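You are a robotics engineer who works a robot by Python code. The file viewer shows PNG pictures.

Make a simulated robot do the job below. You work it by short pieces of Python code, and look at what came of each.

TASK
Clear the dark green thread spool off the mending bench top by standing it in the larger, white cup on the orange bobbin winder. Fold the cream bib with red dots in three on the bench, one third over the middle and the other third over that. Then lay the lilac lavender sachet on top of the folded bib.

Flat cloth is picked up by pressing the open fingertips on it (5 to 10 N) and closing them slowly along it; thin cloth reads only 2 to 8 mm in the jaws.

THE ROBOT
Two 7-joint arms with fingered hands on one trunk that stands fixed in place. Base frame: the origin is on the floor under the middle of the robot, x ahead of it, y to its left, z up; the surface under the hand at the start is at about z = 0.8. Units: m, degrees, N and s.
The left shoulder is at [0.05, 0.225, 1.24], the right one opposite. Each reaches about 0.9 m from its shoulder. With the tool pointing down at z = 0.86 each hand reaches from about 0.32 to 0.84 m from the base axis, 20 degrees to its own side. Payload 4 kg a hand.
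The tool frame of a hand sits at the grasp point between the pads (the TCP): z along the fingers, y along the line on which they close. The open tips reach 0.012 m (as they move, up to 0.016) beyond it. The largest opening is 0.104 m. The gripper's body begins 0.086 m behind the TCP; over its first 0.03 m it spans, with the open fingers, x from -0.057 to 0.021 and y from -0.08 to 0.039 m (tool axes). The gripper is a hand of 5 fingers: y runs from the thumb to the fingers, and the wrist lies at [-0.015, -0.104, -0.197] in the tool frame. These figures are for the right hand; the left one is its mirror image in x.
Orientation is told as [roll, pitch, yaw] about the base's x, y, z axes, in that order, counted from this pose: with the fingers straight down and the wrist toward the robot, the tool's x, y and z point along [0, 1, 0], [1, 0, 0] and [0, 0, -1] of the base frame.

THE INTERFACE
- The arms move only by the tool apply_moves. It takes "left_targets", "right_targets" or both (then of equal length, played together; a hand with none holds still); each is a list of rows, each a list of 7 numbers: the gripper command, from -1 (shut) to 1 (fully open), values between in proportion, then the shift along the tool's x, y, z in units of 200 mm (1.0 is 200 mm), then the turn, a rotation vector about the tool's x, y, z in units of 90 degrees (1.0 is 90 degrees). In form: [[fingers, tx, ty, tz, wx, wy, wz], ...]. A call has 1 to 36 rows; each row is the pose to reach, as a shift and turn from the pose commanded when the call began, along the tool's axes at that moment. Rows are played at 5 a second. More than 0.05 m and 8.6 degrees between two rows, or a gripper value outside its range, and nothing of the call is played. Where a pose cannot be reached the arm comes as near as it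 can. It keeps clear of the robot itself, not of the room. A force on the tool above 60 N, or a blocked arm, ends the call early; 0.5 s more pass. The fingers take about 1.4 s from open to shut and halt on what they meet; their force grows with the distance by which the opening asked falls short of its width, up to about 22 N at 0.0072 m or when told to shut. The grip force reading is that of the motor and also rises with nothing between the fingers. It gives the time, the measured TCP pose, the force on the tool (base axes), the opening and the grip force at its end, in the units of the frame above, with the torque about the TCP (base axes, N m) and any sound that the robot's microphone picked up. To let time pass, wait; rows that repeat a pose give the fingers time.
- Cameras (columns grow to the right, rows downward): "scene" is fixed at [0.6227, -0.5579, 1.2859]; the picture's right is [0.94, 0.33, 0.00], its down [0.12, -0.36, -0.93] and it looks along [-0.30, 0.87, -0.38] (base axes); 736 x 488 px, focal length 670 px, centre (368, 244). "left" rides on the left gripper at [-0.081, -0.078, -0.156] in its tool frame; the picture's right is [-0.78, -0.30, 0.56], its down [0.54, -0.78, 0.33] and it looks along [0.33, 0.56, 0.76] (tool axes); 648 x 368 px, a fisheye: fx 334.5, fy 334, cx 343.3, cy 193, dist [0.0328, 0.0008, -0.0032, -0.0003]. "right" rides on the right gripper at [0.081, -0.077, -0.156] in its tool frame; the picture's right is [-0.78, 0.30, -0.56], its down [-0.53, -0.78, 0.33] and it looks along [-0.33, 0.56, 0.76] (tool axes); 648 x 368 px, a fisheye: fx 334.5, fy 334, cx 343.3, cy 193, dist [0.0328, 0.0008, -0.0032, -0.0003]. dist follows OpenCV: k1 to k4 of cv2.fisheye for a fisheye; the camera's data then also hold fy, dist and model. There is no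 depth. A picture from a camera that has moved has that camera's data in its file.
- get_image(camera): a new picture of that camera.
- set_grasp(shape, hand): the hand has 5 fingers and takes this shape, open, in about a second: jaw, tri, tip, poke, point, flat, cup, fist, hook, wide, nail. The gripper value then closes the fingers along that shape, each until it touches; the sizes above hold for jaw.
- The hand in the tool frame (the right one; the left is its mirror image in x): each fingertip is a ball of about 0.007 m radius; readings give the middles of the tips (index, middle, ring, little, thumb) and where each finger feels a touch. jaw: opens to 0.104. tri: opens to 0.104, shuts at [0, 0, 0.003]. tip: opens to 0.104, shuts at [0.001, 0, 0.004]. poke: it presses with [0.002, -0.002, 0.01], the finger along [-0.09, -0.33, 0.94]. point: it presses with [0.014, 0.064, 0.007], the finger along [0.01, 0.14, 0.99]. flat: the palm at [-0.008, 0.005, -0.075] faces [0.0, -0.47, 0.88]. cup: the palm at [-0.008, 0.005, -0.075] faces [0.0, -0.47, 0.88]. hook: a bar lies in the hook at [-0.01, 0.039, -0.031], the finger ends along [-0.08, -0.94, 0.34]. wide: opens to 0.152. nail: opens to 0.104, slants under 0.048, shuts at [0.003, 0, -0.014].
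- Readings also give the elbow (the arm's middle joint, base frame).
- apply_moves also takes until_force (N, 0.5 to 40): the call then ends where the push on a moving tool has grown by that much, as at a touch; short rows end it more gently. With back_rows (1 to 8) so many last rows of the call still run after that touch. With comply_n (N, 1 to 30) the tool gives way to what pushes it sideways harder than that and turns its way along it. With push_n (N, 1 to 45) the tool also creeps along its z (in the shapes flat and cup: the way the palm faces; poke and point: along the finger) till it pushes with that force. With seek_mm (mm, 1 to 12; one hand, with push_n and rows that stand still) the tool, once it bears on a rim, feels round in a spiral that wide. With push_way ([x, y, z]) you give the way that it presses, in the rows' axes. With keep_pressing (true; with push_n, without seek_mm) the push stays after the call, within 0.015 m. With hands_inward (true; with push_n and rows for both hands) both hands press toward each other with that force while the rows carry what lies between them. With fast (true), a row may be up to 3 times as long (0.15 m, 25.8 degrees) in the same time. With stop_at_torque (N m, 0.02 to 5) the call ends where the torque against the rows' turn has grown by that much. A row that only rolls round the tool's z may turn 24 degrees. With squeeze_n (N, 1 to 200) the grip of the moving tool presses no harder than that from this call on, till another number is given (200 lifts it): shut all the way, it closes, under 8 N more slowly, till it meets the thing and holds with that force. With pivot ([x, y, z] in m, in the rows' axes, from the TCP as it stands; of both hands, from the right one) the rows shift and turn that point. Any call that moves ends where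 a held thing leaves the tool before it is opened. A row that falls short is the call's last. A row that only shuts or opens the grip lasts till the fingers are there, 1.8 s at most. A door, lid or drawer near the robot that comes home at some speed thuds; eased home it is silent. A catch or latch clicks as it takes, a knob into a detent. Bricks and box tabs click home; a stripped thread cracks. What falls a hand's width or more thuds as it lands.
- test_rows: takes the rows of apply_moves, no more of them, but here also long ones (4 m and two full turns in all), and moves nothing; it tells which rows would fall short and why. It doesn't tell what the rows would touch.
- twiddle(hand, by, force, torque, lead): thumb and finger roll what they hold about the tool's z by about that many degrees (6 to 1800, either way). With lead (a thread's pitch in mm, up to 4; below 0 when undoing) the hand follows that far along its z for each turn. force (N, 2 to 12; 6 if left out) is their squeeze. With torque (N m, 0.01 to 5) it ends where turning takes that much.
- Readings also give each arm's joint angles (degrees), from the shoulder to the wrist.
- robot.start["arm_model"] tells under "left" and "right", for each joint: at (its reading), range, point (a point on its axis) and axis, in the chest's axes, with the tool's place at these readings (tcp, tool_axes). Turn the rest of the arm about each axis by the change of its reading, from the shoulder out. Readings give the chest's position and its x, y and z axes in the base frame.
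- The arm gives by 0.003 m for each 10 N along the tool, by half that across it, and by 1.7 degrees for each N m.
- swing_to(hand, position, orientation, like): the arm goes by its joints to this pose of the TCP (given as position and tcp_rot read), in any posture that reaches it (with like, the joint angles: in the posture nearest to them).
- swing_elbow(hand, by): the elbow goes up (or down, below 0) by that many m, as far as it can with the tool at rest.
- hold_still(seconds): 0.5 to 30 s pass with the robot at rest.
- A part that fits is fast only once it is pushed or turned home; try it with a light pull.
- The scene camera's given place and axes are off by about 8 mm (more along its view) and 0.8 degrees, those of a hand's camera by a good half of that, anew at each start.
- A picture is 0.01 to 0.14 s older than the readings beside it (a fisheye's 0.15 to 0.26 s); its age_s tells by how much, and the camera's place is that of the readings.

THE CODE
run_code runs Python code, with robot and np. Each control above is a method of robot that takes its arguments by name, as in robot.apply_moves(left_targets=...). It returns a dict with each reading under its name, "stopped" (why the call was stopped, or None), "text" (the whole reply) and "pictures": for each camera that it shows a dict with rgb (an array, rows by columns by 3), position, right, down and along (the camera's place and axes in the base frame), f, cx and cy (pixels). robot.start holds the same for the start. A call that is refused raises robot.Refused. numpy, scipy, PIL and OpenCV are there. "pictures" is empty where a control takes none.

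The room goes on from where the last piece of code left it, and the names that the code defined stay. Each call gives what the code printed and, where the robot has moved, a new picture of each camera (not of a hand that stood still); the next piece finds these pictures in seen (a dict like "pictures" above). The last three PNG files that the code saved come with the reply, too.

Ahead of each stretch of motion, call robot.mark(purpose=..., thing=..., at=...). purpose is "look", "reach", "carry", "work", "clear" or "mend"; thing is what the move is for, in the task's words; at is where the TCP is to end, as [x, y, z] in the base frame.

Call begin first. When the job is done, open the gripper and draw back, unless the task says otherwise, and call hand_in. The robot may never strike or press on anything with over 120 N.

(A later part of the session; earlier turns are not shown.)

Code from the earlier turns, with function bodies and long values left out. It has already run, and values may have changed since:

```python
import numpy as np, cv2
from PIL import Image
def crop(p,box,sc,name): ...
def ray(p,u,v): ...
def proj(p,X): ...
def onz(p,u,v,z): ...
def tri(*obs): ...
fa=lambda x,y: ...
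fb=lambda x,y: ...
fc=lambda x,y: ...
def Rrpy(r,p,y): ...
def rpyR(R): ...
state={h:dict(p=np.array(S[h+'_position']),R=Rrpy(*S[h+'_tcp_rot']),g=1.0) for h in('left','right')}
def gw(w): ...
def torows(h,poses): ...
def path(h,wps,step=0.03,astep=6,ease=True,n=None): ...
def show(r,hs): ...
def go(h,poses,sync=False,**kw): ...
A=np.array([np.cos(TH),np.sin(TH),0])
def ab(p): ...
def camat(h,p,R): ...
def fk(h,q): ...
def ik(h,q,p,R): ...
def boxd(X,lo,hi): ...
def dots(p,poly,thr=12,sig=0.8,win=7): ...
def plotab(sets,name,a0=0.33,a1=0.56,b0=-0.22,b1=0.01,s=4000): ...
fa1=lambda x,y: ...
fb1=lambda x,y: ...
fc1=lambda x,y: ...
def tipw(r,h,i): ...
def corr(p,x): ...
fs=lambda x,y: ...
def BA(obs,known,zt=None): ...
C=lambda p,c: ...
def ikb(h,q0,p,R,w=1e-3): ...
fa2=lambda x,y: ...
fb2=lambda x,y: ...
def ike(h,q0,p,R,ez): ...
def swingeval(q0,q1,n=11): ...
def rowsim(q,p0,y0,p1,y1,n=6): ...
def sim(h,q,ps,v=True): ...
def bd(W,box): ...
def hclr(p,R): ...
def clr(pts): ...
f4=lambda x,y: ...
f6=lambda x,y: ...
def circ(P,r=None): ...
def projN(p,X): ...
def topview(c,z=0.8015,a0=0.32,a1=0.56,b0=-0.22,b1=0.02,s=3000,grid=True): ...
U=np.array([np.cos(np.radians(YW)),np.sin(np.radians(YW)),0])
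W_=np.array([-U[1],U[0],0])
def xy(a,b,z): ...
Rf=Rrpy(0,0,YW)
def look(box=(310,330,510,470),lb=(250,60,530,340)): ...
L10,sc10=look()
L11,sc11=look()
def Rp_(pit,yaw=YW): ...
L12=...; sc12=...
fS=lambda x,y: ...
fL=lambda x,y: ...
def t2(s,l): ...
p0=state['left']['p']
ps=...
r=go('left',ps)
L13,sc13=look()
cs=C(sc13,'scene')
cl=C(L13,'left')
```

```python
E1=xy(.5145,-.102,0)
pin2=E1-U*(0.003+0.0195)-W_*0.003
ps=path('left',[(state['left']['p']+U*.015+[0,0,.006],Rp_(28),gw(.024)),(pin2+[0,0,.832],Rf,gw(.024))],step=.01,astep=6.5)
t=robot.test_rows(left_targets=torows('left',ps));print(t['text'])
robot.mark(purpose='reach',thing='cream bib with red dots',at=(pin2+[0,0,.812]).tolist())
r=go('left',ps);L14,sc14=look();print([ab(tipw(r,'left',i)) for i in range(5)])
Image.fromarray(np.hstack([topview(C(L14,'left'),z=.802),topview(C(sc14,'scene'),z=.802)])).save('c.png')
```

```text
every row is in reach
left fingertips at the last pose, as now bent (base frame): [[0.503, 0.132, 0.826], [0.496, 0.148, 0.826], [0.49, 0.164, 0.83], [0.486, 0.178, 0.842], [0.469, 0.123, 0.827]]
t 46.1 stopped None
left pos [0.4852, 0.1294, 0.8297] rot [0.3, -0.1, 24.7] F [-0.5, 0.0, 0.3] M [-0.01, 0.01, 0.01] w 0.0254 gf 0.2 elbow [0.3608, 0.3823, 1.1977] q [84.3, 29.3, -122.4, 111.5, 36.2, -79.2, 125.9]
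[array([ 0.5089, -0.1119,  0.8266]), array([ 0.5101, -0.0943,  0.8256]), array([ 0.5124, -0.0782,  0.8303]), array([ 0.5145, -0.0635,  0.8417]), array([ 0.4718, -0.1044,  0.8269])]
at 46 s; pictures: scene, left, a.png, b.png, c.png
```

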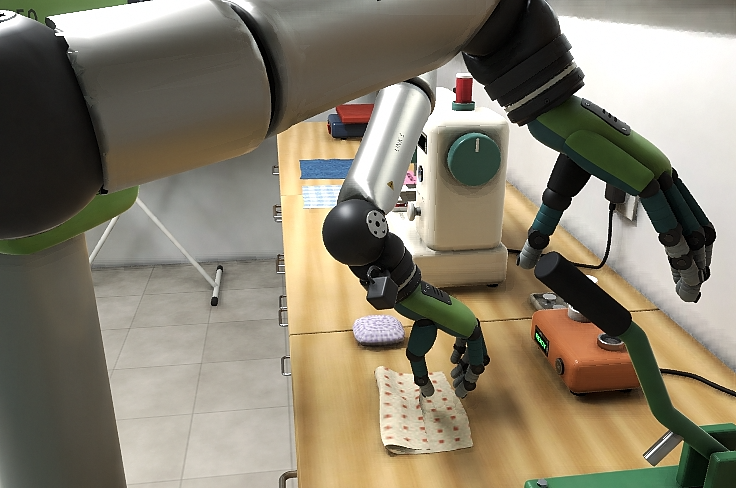

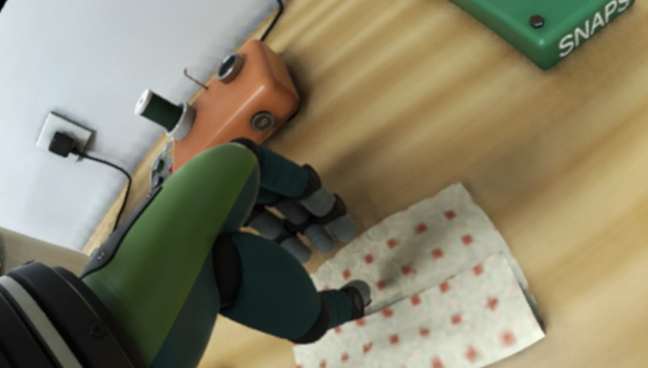

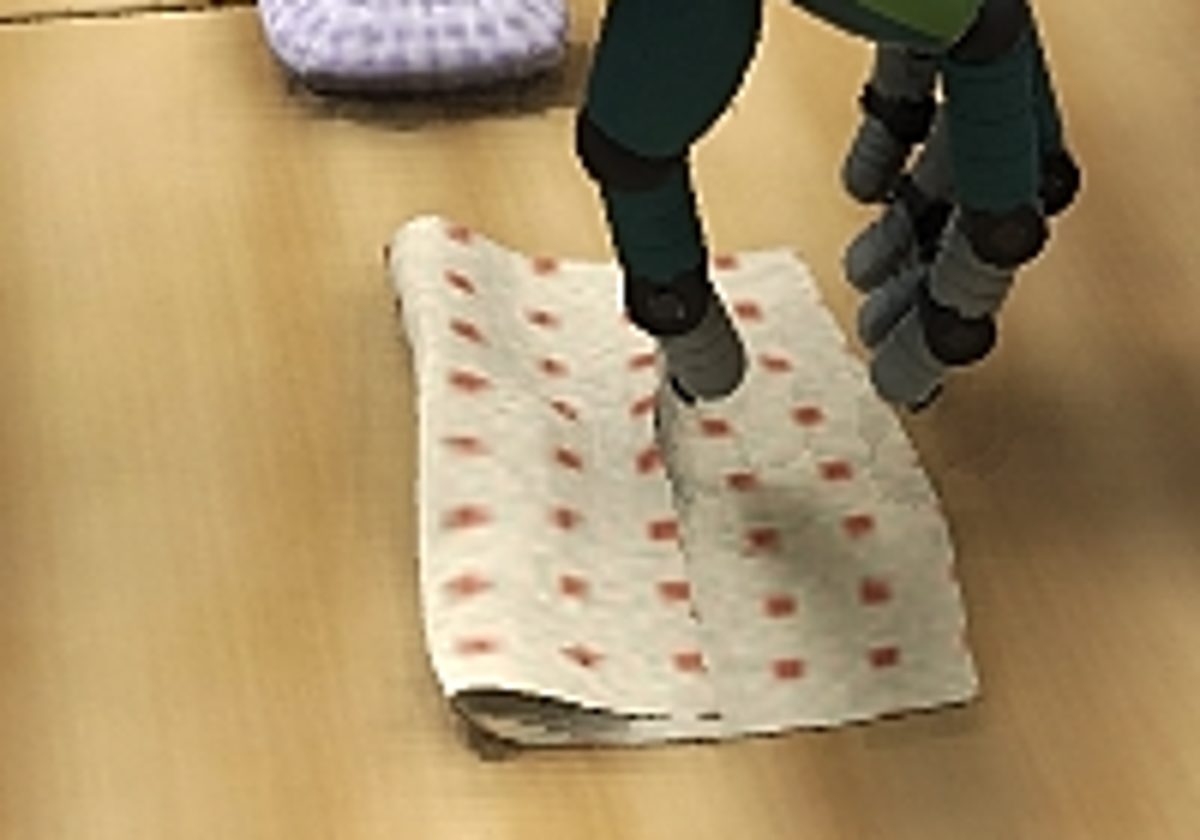

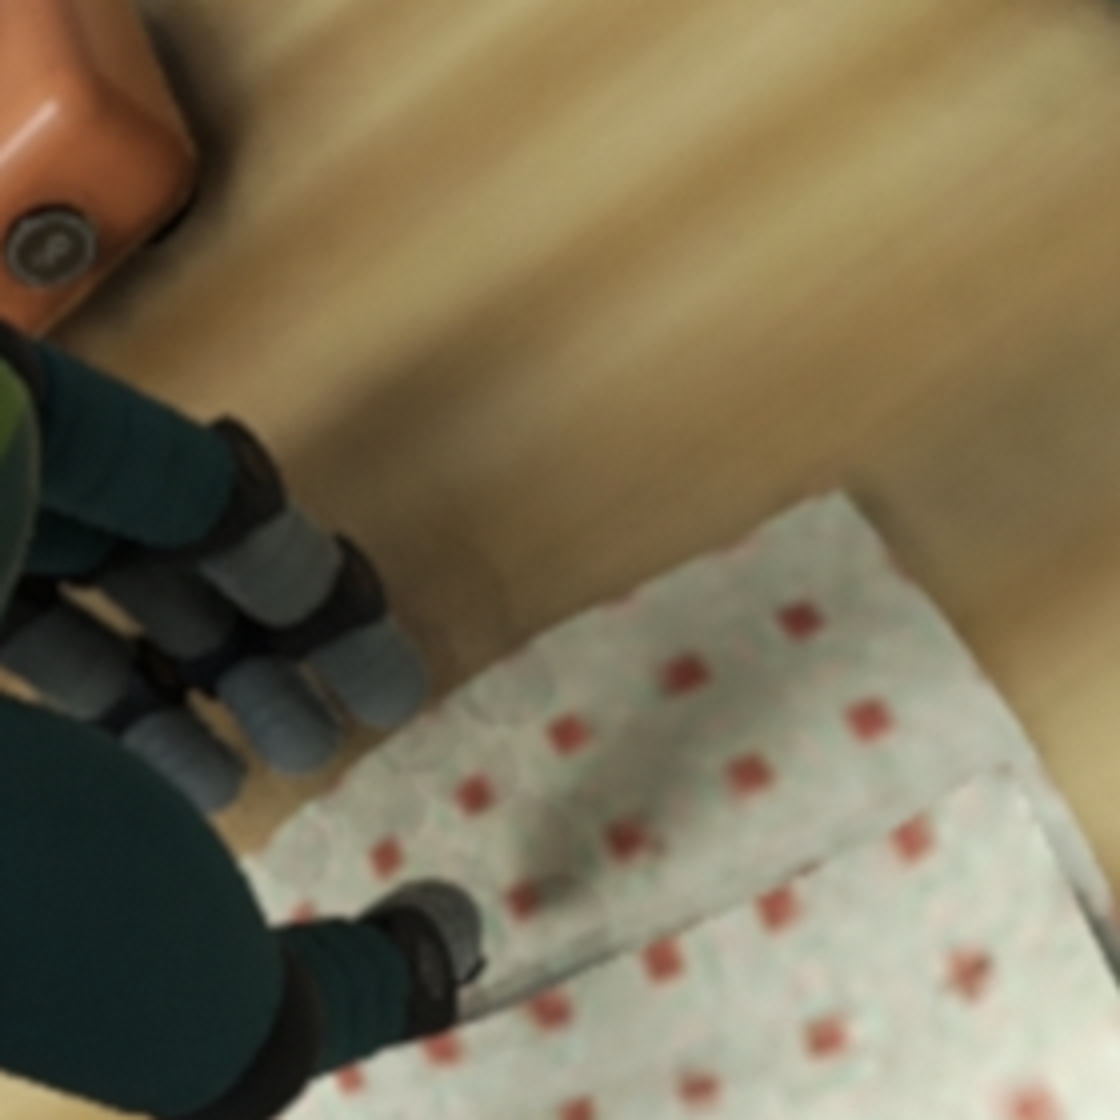

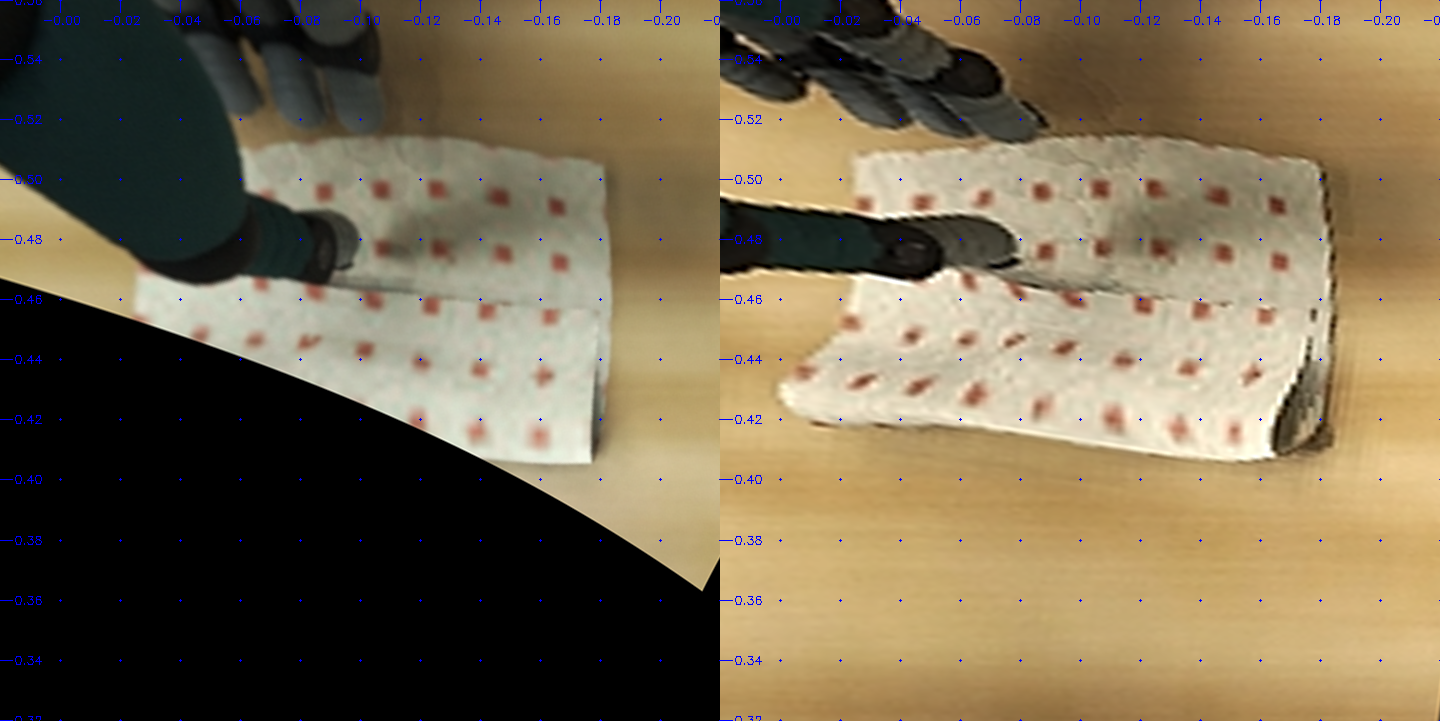

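```python
q14=r['left_joint angles']
for pit in(-30,-40,-50):
    ps=path('left',[(pin2-U*.012+[0,0,.838],Rp_(-3),-1),(pin2-U*.035+[0,0,.845],Rp_(pit*.55),-1),(pin2-U*.07+[0,0,.838],Rp_(pit),-1)],step=.01,astep=6.5)
    q=sim('left',q14,ps,v=False);p_,R_,pts,_=fk('left',q);print(pit,q.round(0),'wrist',pts[5],ab(pts[5]),'elbow',pts[3],clr(pts))
    print(robot.test_rows(left_targets=torows('left',ps))['text'].split('\n')[0])
```

```text
-30 [  80.    6. -140.  117.   25. -115.  157.] wrist [0.2435 0.037  0.9567] [ 0.2337 -0.0776  0.9567] elbow [0.3923 0.246  1.165 ] 0.19680145828808346
every row is in reach
-40 [  82.   -8. -147.  112.   35. -115.  171.] wrist [0.226  0.0123 0.9337] [ 0.2069 -0.0917  0.9337] elbow [0.3901 0.1668 1.1755] 0.2742064013273205
every row is in reach
-50 [  78.  -13. -147.  107.   37. -115.  172.] wrist [ 0.2066 -0.0176  0.9153] [ 0.176  -0.1095  0.9153] elbow [0.3779 0.1341 1.1538] 0.2995101392367587
every row is in reach
at 46 s; pictures: scene
```

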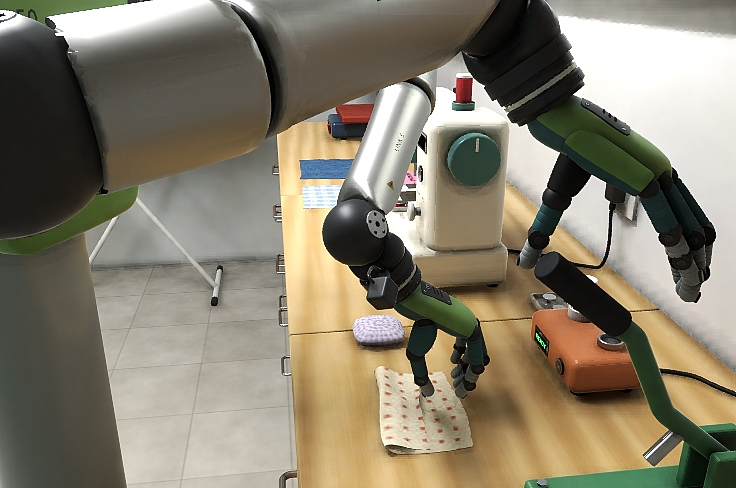

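```python
pin2=pin2+U*0.0015+W_*0.002;g0=state['left']['g']
r=go('left',[(pin2+[0,0,z],Rf,g0) for z in(.825,.82,.816,.813,.811,.809)],until_force=3)
p0=state['left']['p'];R_=state['left']['R']
ws=[.024,.024,.024,.021,.018,.015,.012,.009,.006,.003,0,0,0]
r=go('left',[(p0,R_,gw(w)) for w in ws],push_n=6,squeeze_n=12);print(r['left_fingertips'])
L15,sc15=look(lb=(250,120,570,368))
Image.fromarray(np.hstack([topview(C(L15,'left'),z=.802),topview(C(sc15,'scene'),z=.802)])).save('c.png')
```

```text
t 47.8 stopped stopped in row 6 (left hand): the force on the tool changed by as much as was asked; the commanded pose now lies on the row's line, as far along as the tool got
left pos [0.4869, 0.1338, 0.813] rot [0.3, 0.0, 24.5] F [-0.2, 0.3, 0.6] M [-0.02, -0.01, 0.02] w 0.0255 gf 0.0 elbow [0.3601, 0.3809, 1.1863] q [82.1, 29.1, -122.7, 109.6, 34.3, -78.0, 126.1]
t 51.3 stopped stopped in row 10 (left hand): the held thing left the tool; the commanded pose is now the measured one
left pos [0.4875, 0.1331, 0.8118] rot [0.1, -0.3, 24.5] F [0.6, 0.4, 1.9] M [0.01, -0.02, 0.03] w 0.0074 gf 12.0 elbow [0.3594, 0.38, 1.1846] q [81.8, 29.1, -122.5, 109.3, 33.8, -78.1, 126.2]
[[-0.006, 0.0079, 0.0013], [0.0107, 0.0085, 0.0031], [0.0279, 0.0061, -0.0005], [0.0423, 0.0083, -0.0121], [-0.0013, -0.0031, 0.0003]]
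at 51 s; pictures: scene, left, a.png, b.png, c.png
```

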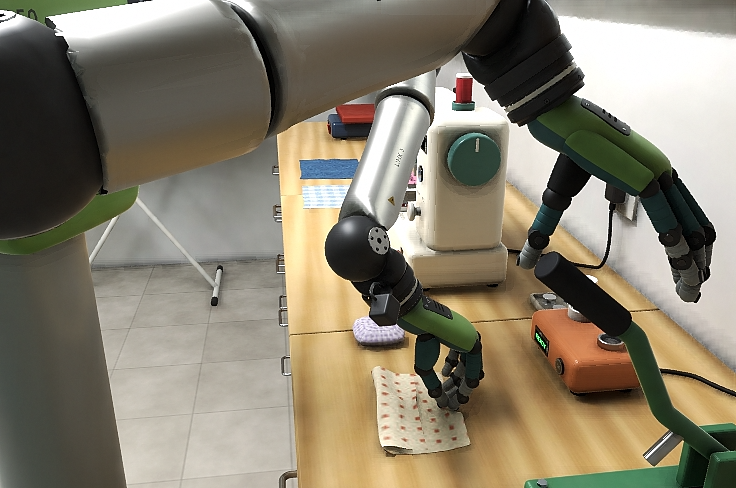

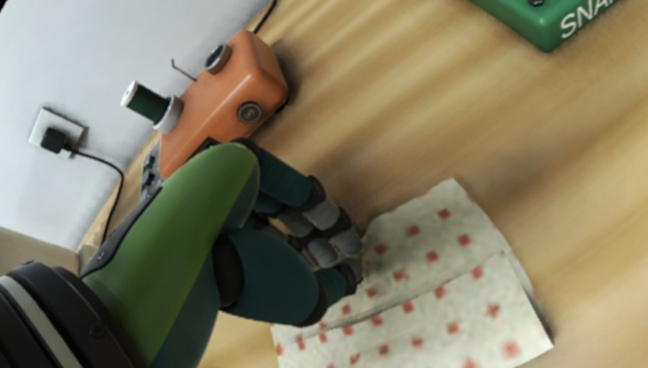

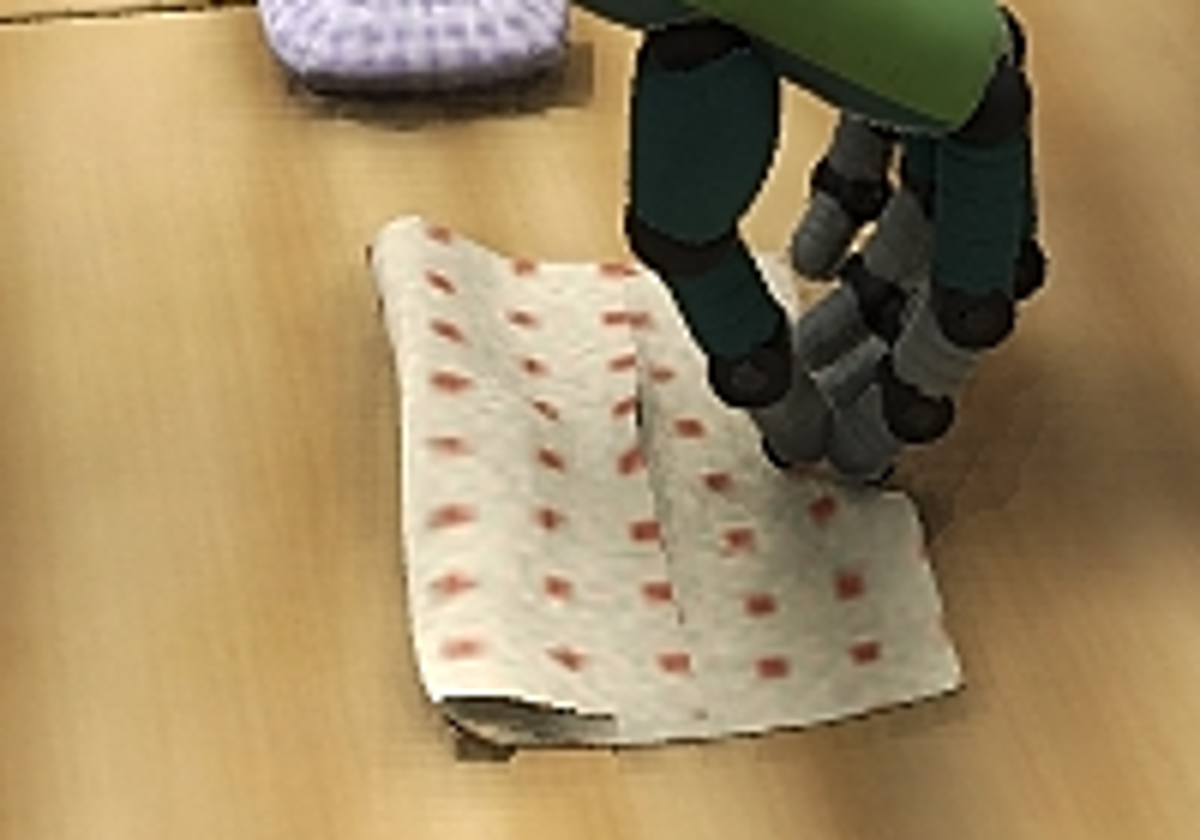

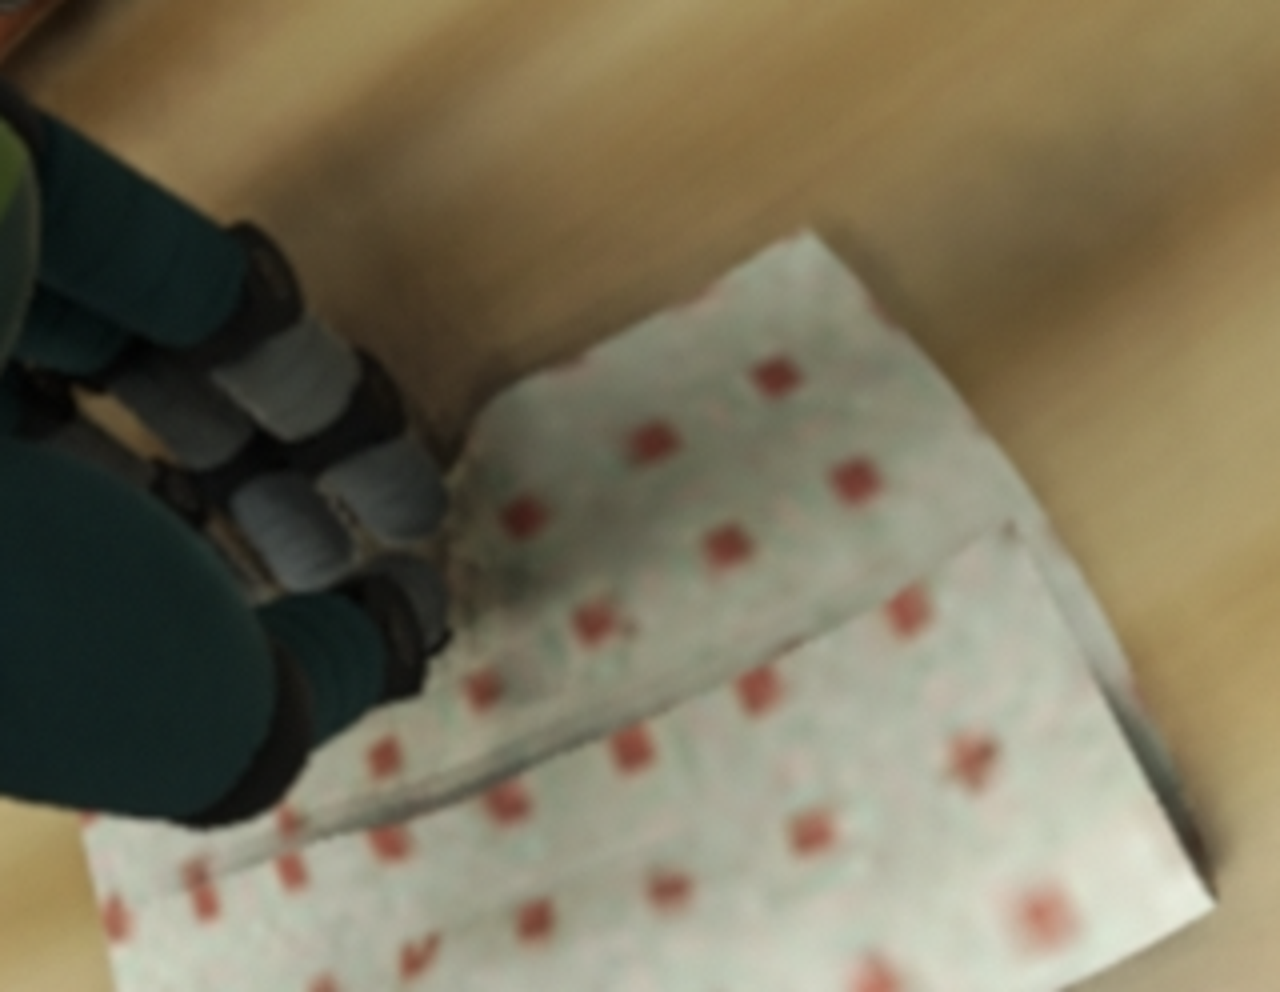

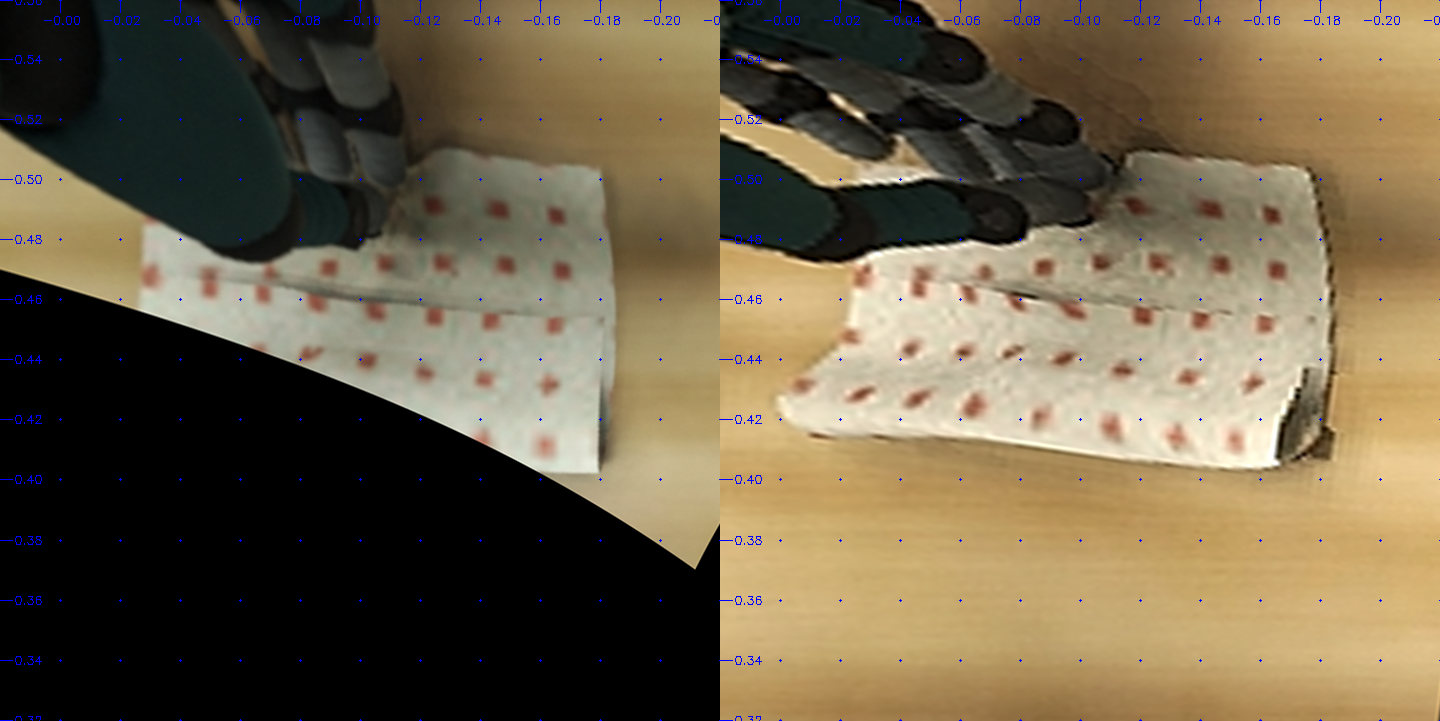

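```python
pinch1=state['left']['p'].copy();print(ab(pinch1))
robot.mark(purpose='work',thing='cream bib with red dots',at=(pinch1-U*.075+[0,0,.026]).tolist())
ps=[(pinch1,Rf,-1)]+path('left',[(pinch1-U*.003+[0,0,.012],Rf,-1),(pinch1-U*.010+[0,0,.023],Rp_(-5),-1)],step=.007)
r=go('left',ps);print(r['left_fingertips'])
L16,sc16=look(lb=(250,120,570,368))
```

```text
[ 0.4948 -0.1027  0.8118]
t 53.1 stopped None
left pos [0.4782, 0.1288, 0.8337] rot [0.1, -5.2, 24.7] F [-0.1, -0.3, -0.2] M [0.01, 0.02, -0.01] w 0.0 gf 12.2 elbow [0.3625, 0.3773, 1.1899] q [82.5, 28.2, -122.4, 114.0, 30.6, -85.4, 129.4]
[[-0.0067, 0.0049, 0.004], [0.0113, 0.0041, 0.0039], [0.0284, 0.0041, 0.0001], [0.0431, 0.0049, -0.0121], [0.0003, -0.0027, 0.003]]
at 53 s; pictures: scene, left, a.png, b.png
```

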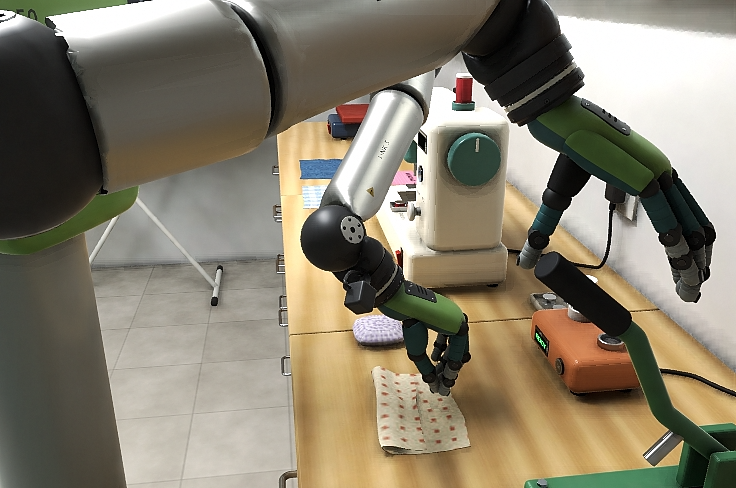

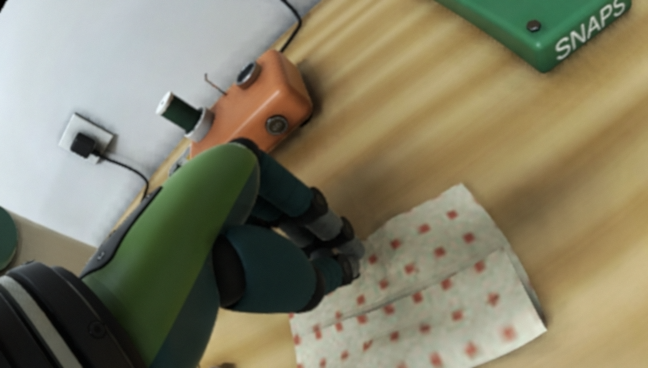

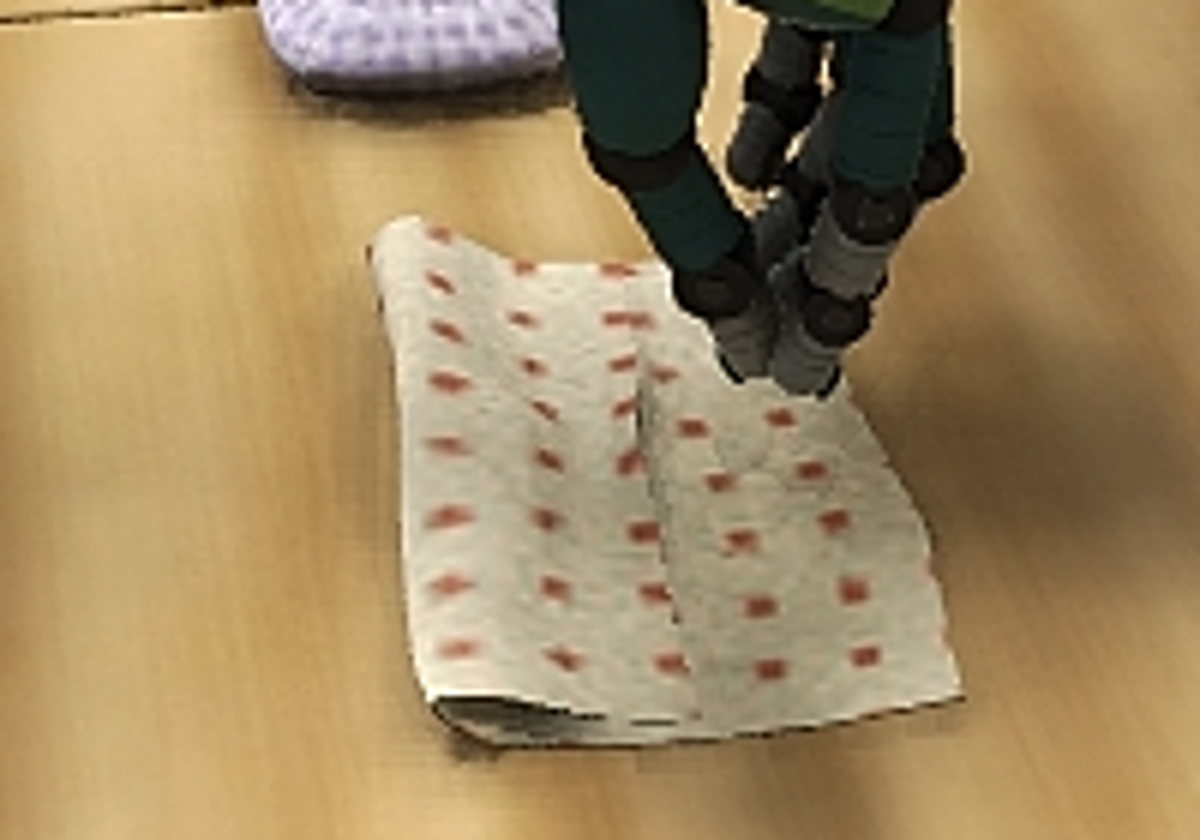

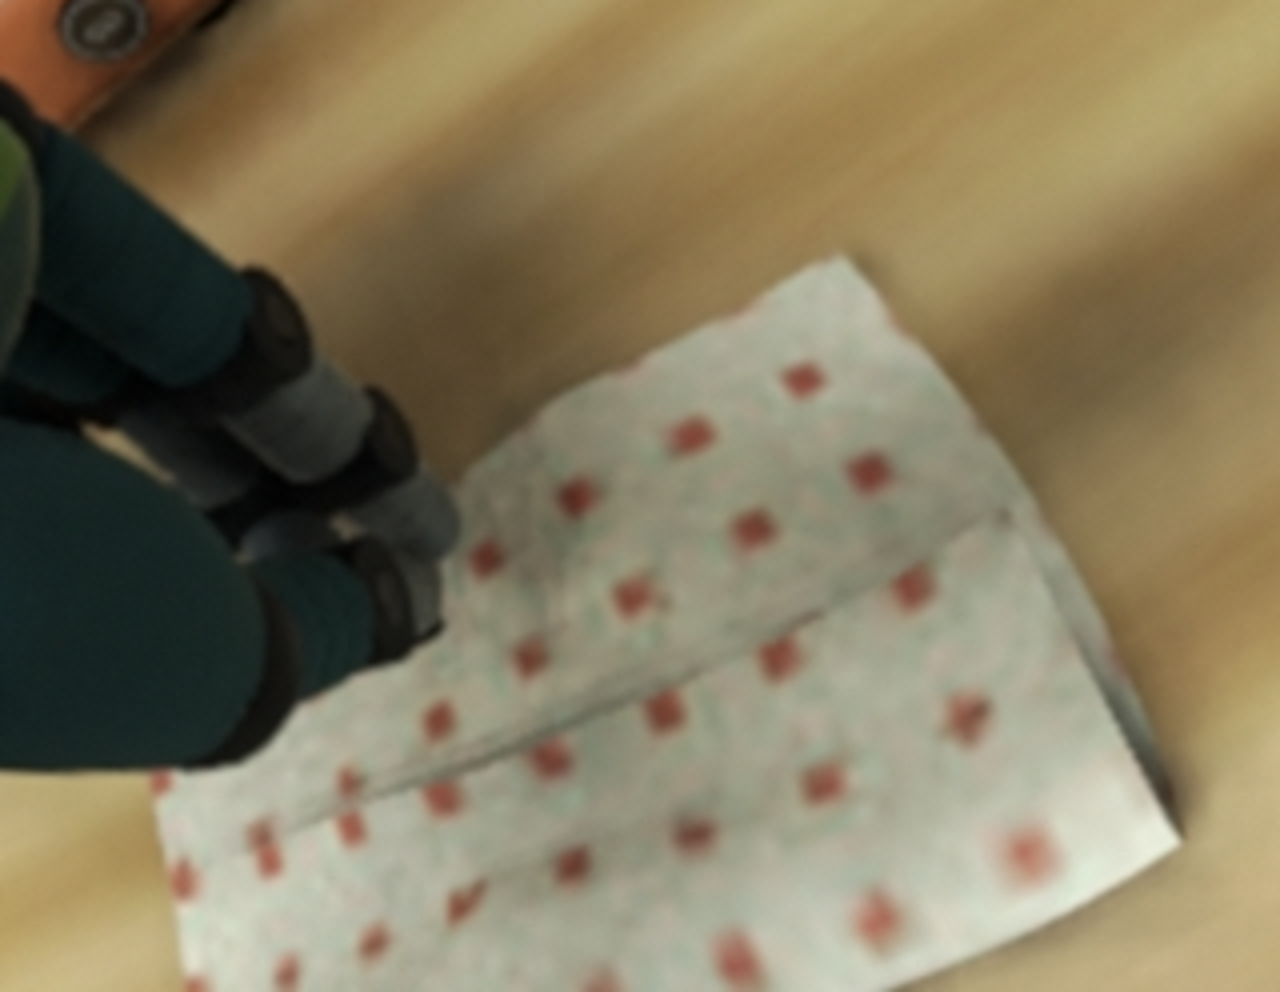

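```python
Image.fromarray(np.hstack([topview(C(L16,'left'),z=.802),topview(C(sc16,'scene'),z=.802)])).save('c.png')
```

```text
at 53 s; pictures: c.png
```

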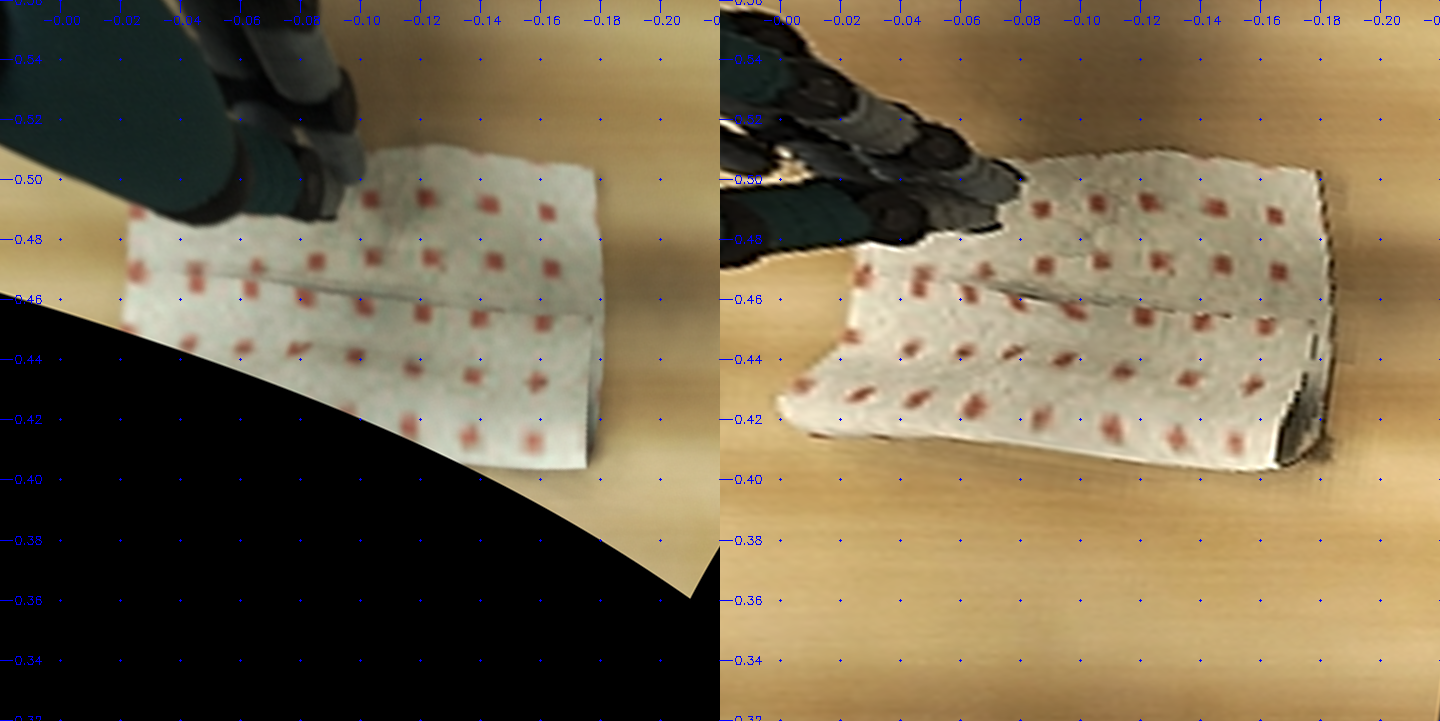

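```python
R2=Rp_(-2.5,26.5);pin2=xy(.4865,-.102,0);g0=gw(.024)
robot.mark(purpose='mend',thing='cream bib with red dots',at=(pin2+[0,0,.812]).tolist())
r=go('left',[(pin2+[0,0,z],R2,gw(w)) for z,w in((.831,.012),(.827,.024),(.822,.024),(.817,.024),(.814,.024),(.811,.024),(.809,.024))],until_force=3)
print([ab(tipw(r,'left',i)) for i in range(5)])
p0=state['left']['p'];R_=state['left']['R']
ws=[.024,.024,.024,.024,.021,.018,.015,.012,.009,.006,.003,0,0,0]
r=go('left',[(p0-A*min(.011,(.024-w)/2),R_,gw(w)) for w in ws],push_n=8,squeeze_n=12);print(r['left_fingertips'])
L17,sc17=look(lb=(250,120,570,368))
Image.fromarray(np.hstack([topview(C(L17,'left'),z=.802),topview(C(sc17,'scene'),z=.802)])).save('c.png')
```

```text
t 55.3 stopped stopped in row 7 (left hand): the force on the tool changed by as much as was asked; the commanded pose now lies on the row's line, as far along as the tool got
left pos [0.4799, 0.1295, 0.8125] rot [0.0, -2.4, 26.5] F [0.8, 0.3, 2.0] M [0.0, 0.06, 0.0] w 0.0237 gf 0.0 elbow [0.3617, 0.3768, 1.1781] q [80.7, 28.1, -122.1, 110.7, 32.2, -82.5, 129.5]
[array([ 0.5057, -0.109 ,  0.8095]), array([ 0.506 , -0.0917,  0.8091]), array([ 0.506 , -0.0746,  0.8134]), array([ 0.5076, -0.0606,  0.8251]), array([ 0.4664, -0.1027,  0.8092])]
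t 58.2 stopped stopped in row 12 (left hand): the held thing left the tool; the commanded pose is now the measured one
left pos [0.473, 0.1253, 0.8123] rot [-0.2, -2.9, 26.4] F [-0.1, 0.5, 4.4] M [-0.01, -0.03, 0.02] w 0.0 gf 0.1 elbow [0.3598, 0.3726, 1.1745] q [79.7, 27.6, -121.9, 111.6, 31.2, -84.3, 130.6]
[[-0.0058, 0.0068, 0.0039], [0.011, 0.006, 0.005], [0.0283, 0.001, 0.0006], [0.0428, 0.0019, -0.0123], [0.0002, -0.0041, 0.0029]]
at 58 s; pictures: scene, left, a.png, b.png, c.png
```

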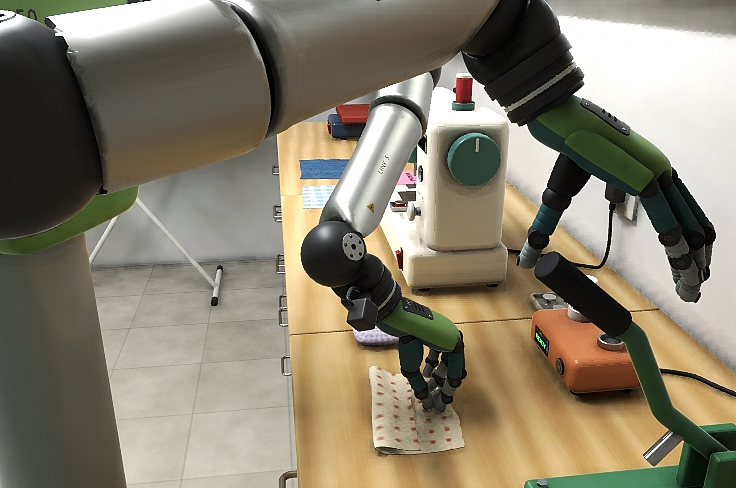

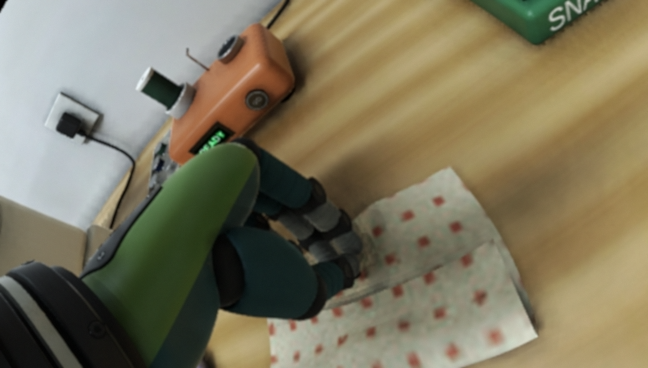

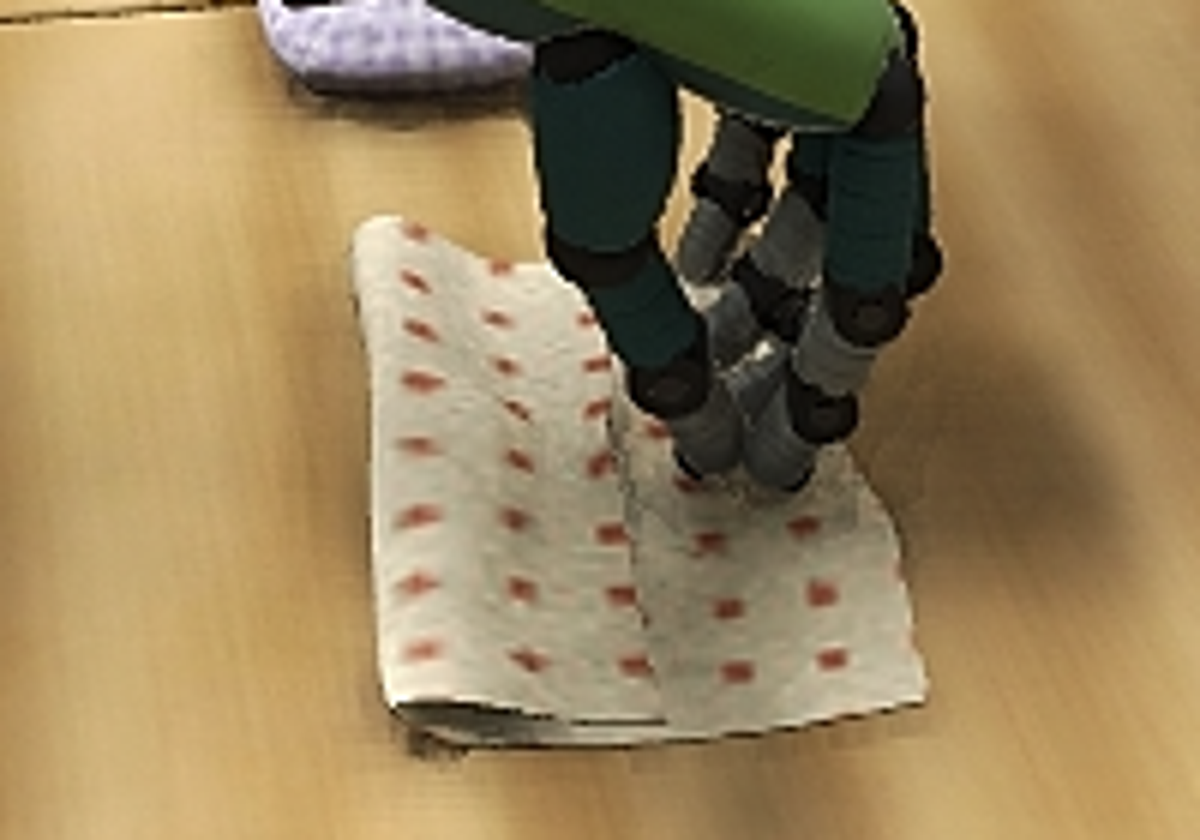

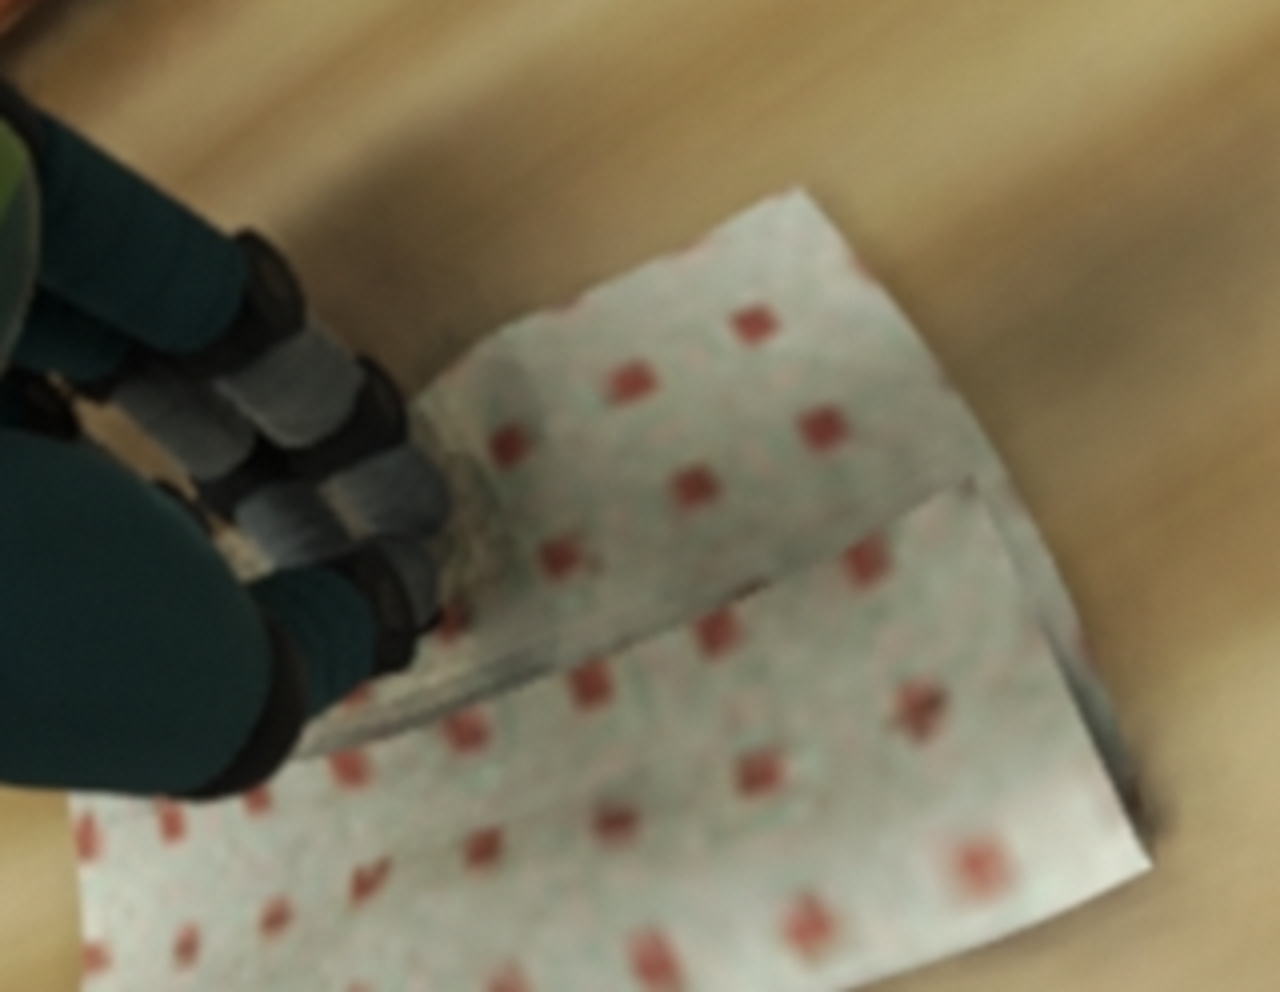

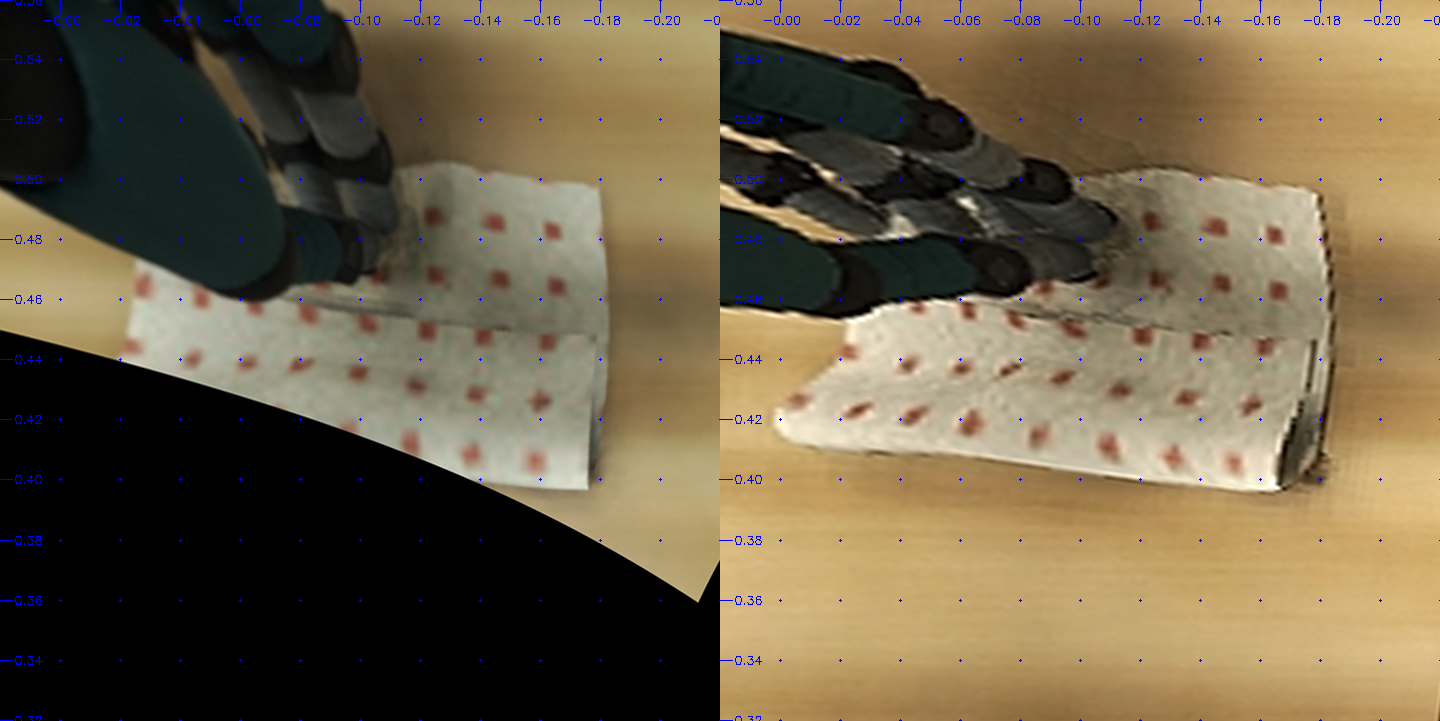

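```python
def enh(p,box,s):
    im=Image.fromarray(p['rgb']).crop(box);im=np.array(im.resize((im.width*s,im.height*s),Image.LANCZOS)).astype(float)
    return (255*np.clip(im/200,0,1)**0.7).astype(np.uint8)
Image.fromarray(np.hstack([enh(p,(290,190,420,320),4) for p in(L10,L15,L17)])).save('a.png')
Image.fromarray(np.hstack([enh(sc10,(330,385,400,440),7),enh(sc15,(410,375,480,430),7),enh(sc17,(400,375,470,430),7)])).save('b.png')
Image.fromarray(np.vstack([enh(sc14,(365,425,485,465),11),enh(sc11,(335,415,455,455),11)])).save('c.png')
print(r['text'])
```

```text
time_s: 58.2
left_position: [0.473, 0.1253, 0.8123]
left_tcp_rot: [-0.2, -2.9, 26.4]
left_contact_force: [-0.1, 0.5, 4.4]
left_moment: [-0.01, -0.03, 0.02]
left_gripper_width: 0.0
left_grip_force: 0.1
left_shape: jaw
left_fingertips: [[-0.0058, 0.0068, 0.0039], [0.011, 0.006, 0.005], [0.0283, 0.001, 0.0006], [0.0428, 0.0019, -0.0123], [0.0002, -0.0041, 0.0029]]
left_joint angles: [79.7, 27.6, -121.9, 111.6, 31.2, -84.3, 130.6]
left_elbow: [0.3598, 0.3726, 1.1745]
right_position: [0.6411, -0.0282, 1.075]
right_tcp_rot: [0.0, 0.0, 0.0]
right_contact_force: [-0.5, -0.4, -0.4]
right_moment: [0.03, 0.0, 0.01]
right_gripper_width: 0.1037
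right_grip_force: 0.1
right_shape: jaw
right_fingertips: [[0.0057, 0.0576, 0.0029], [-0.0108, 0.0599, 0.0038], [-0.0283, 0.0589, 0.0], [-0.0429, 0.0573, -0.0196], [0.0003, -0.06, 0.002]]
right_joint angles: [87.5, 21.1, -81.2, 87.1, 53.7, -82.1, 65.6]
right_elbow: [0.3834, -0.3346, 1.2305]
left joints allow a turn about the tool's z of: [90.0, -70.0]
chest position: [0.0004, -0.0001, 1.2405]
chest axes: [[1.0, 0.0, 0.0001], [0.0, 1.0, 0.0], [-0.0001, 0.0, 1.0]]
stopped in row 12 (left hand): the held thing left the tool; the commanded pose is now the measured one
at 58 s; pictures: a.png, b.png, c.png
```

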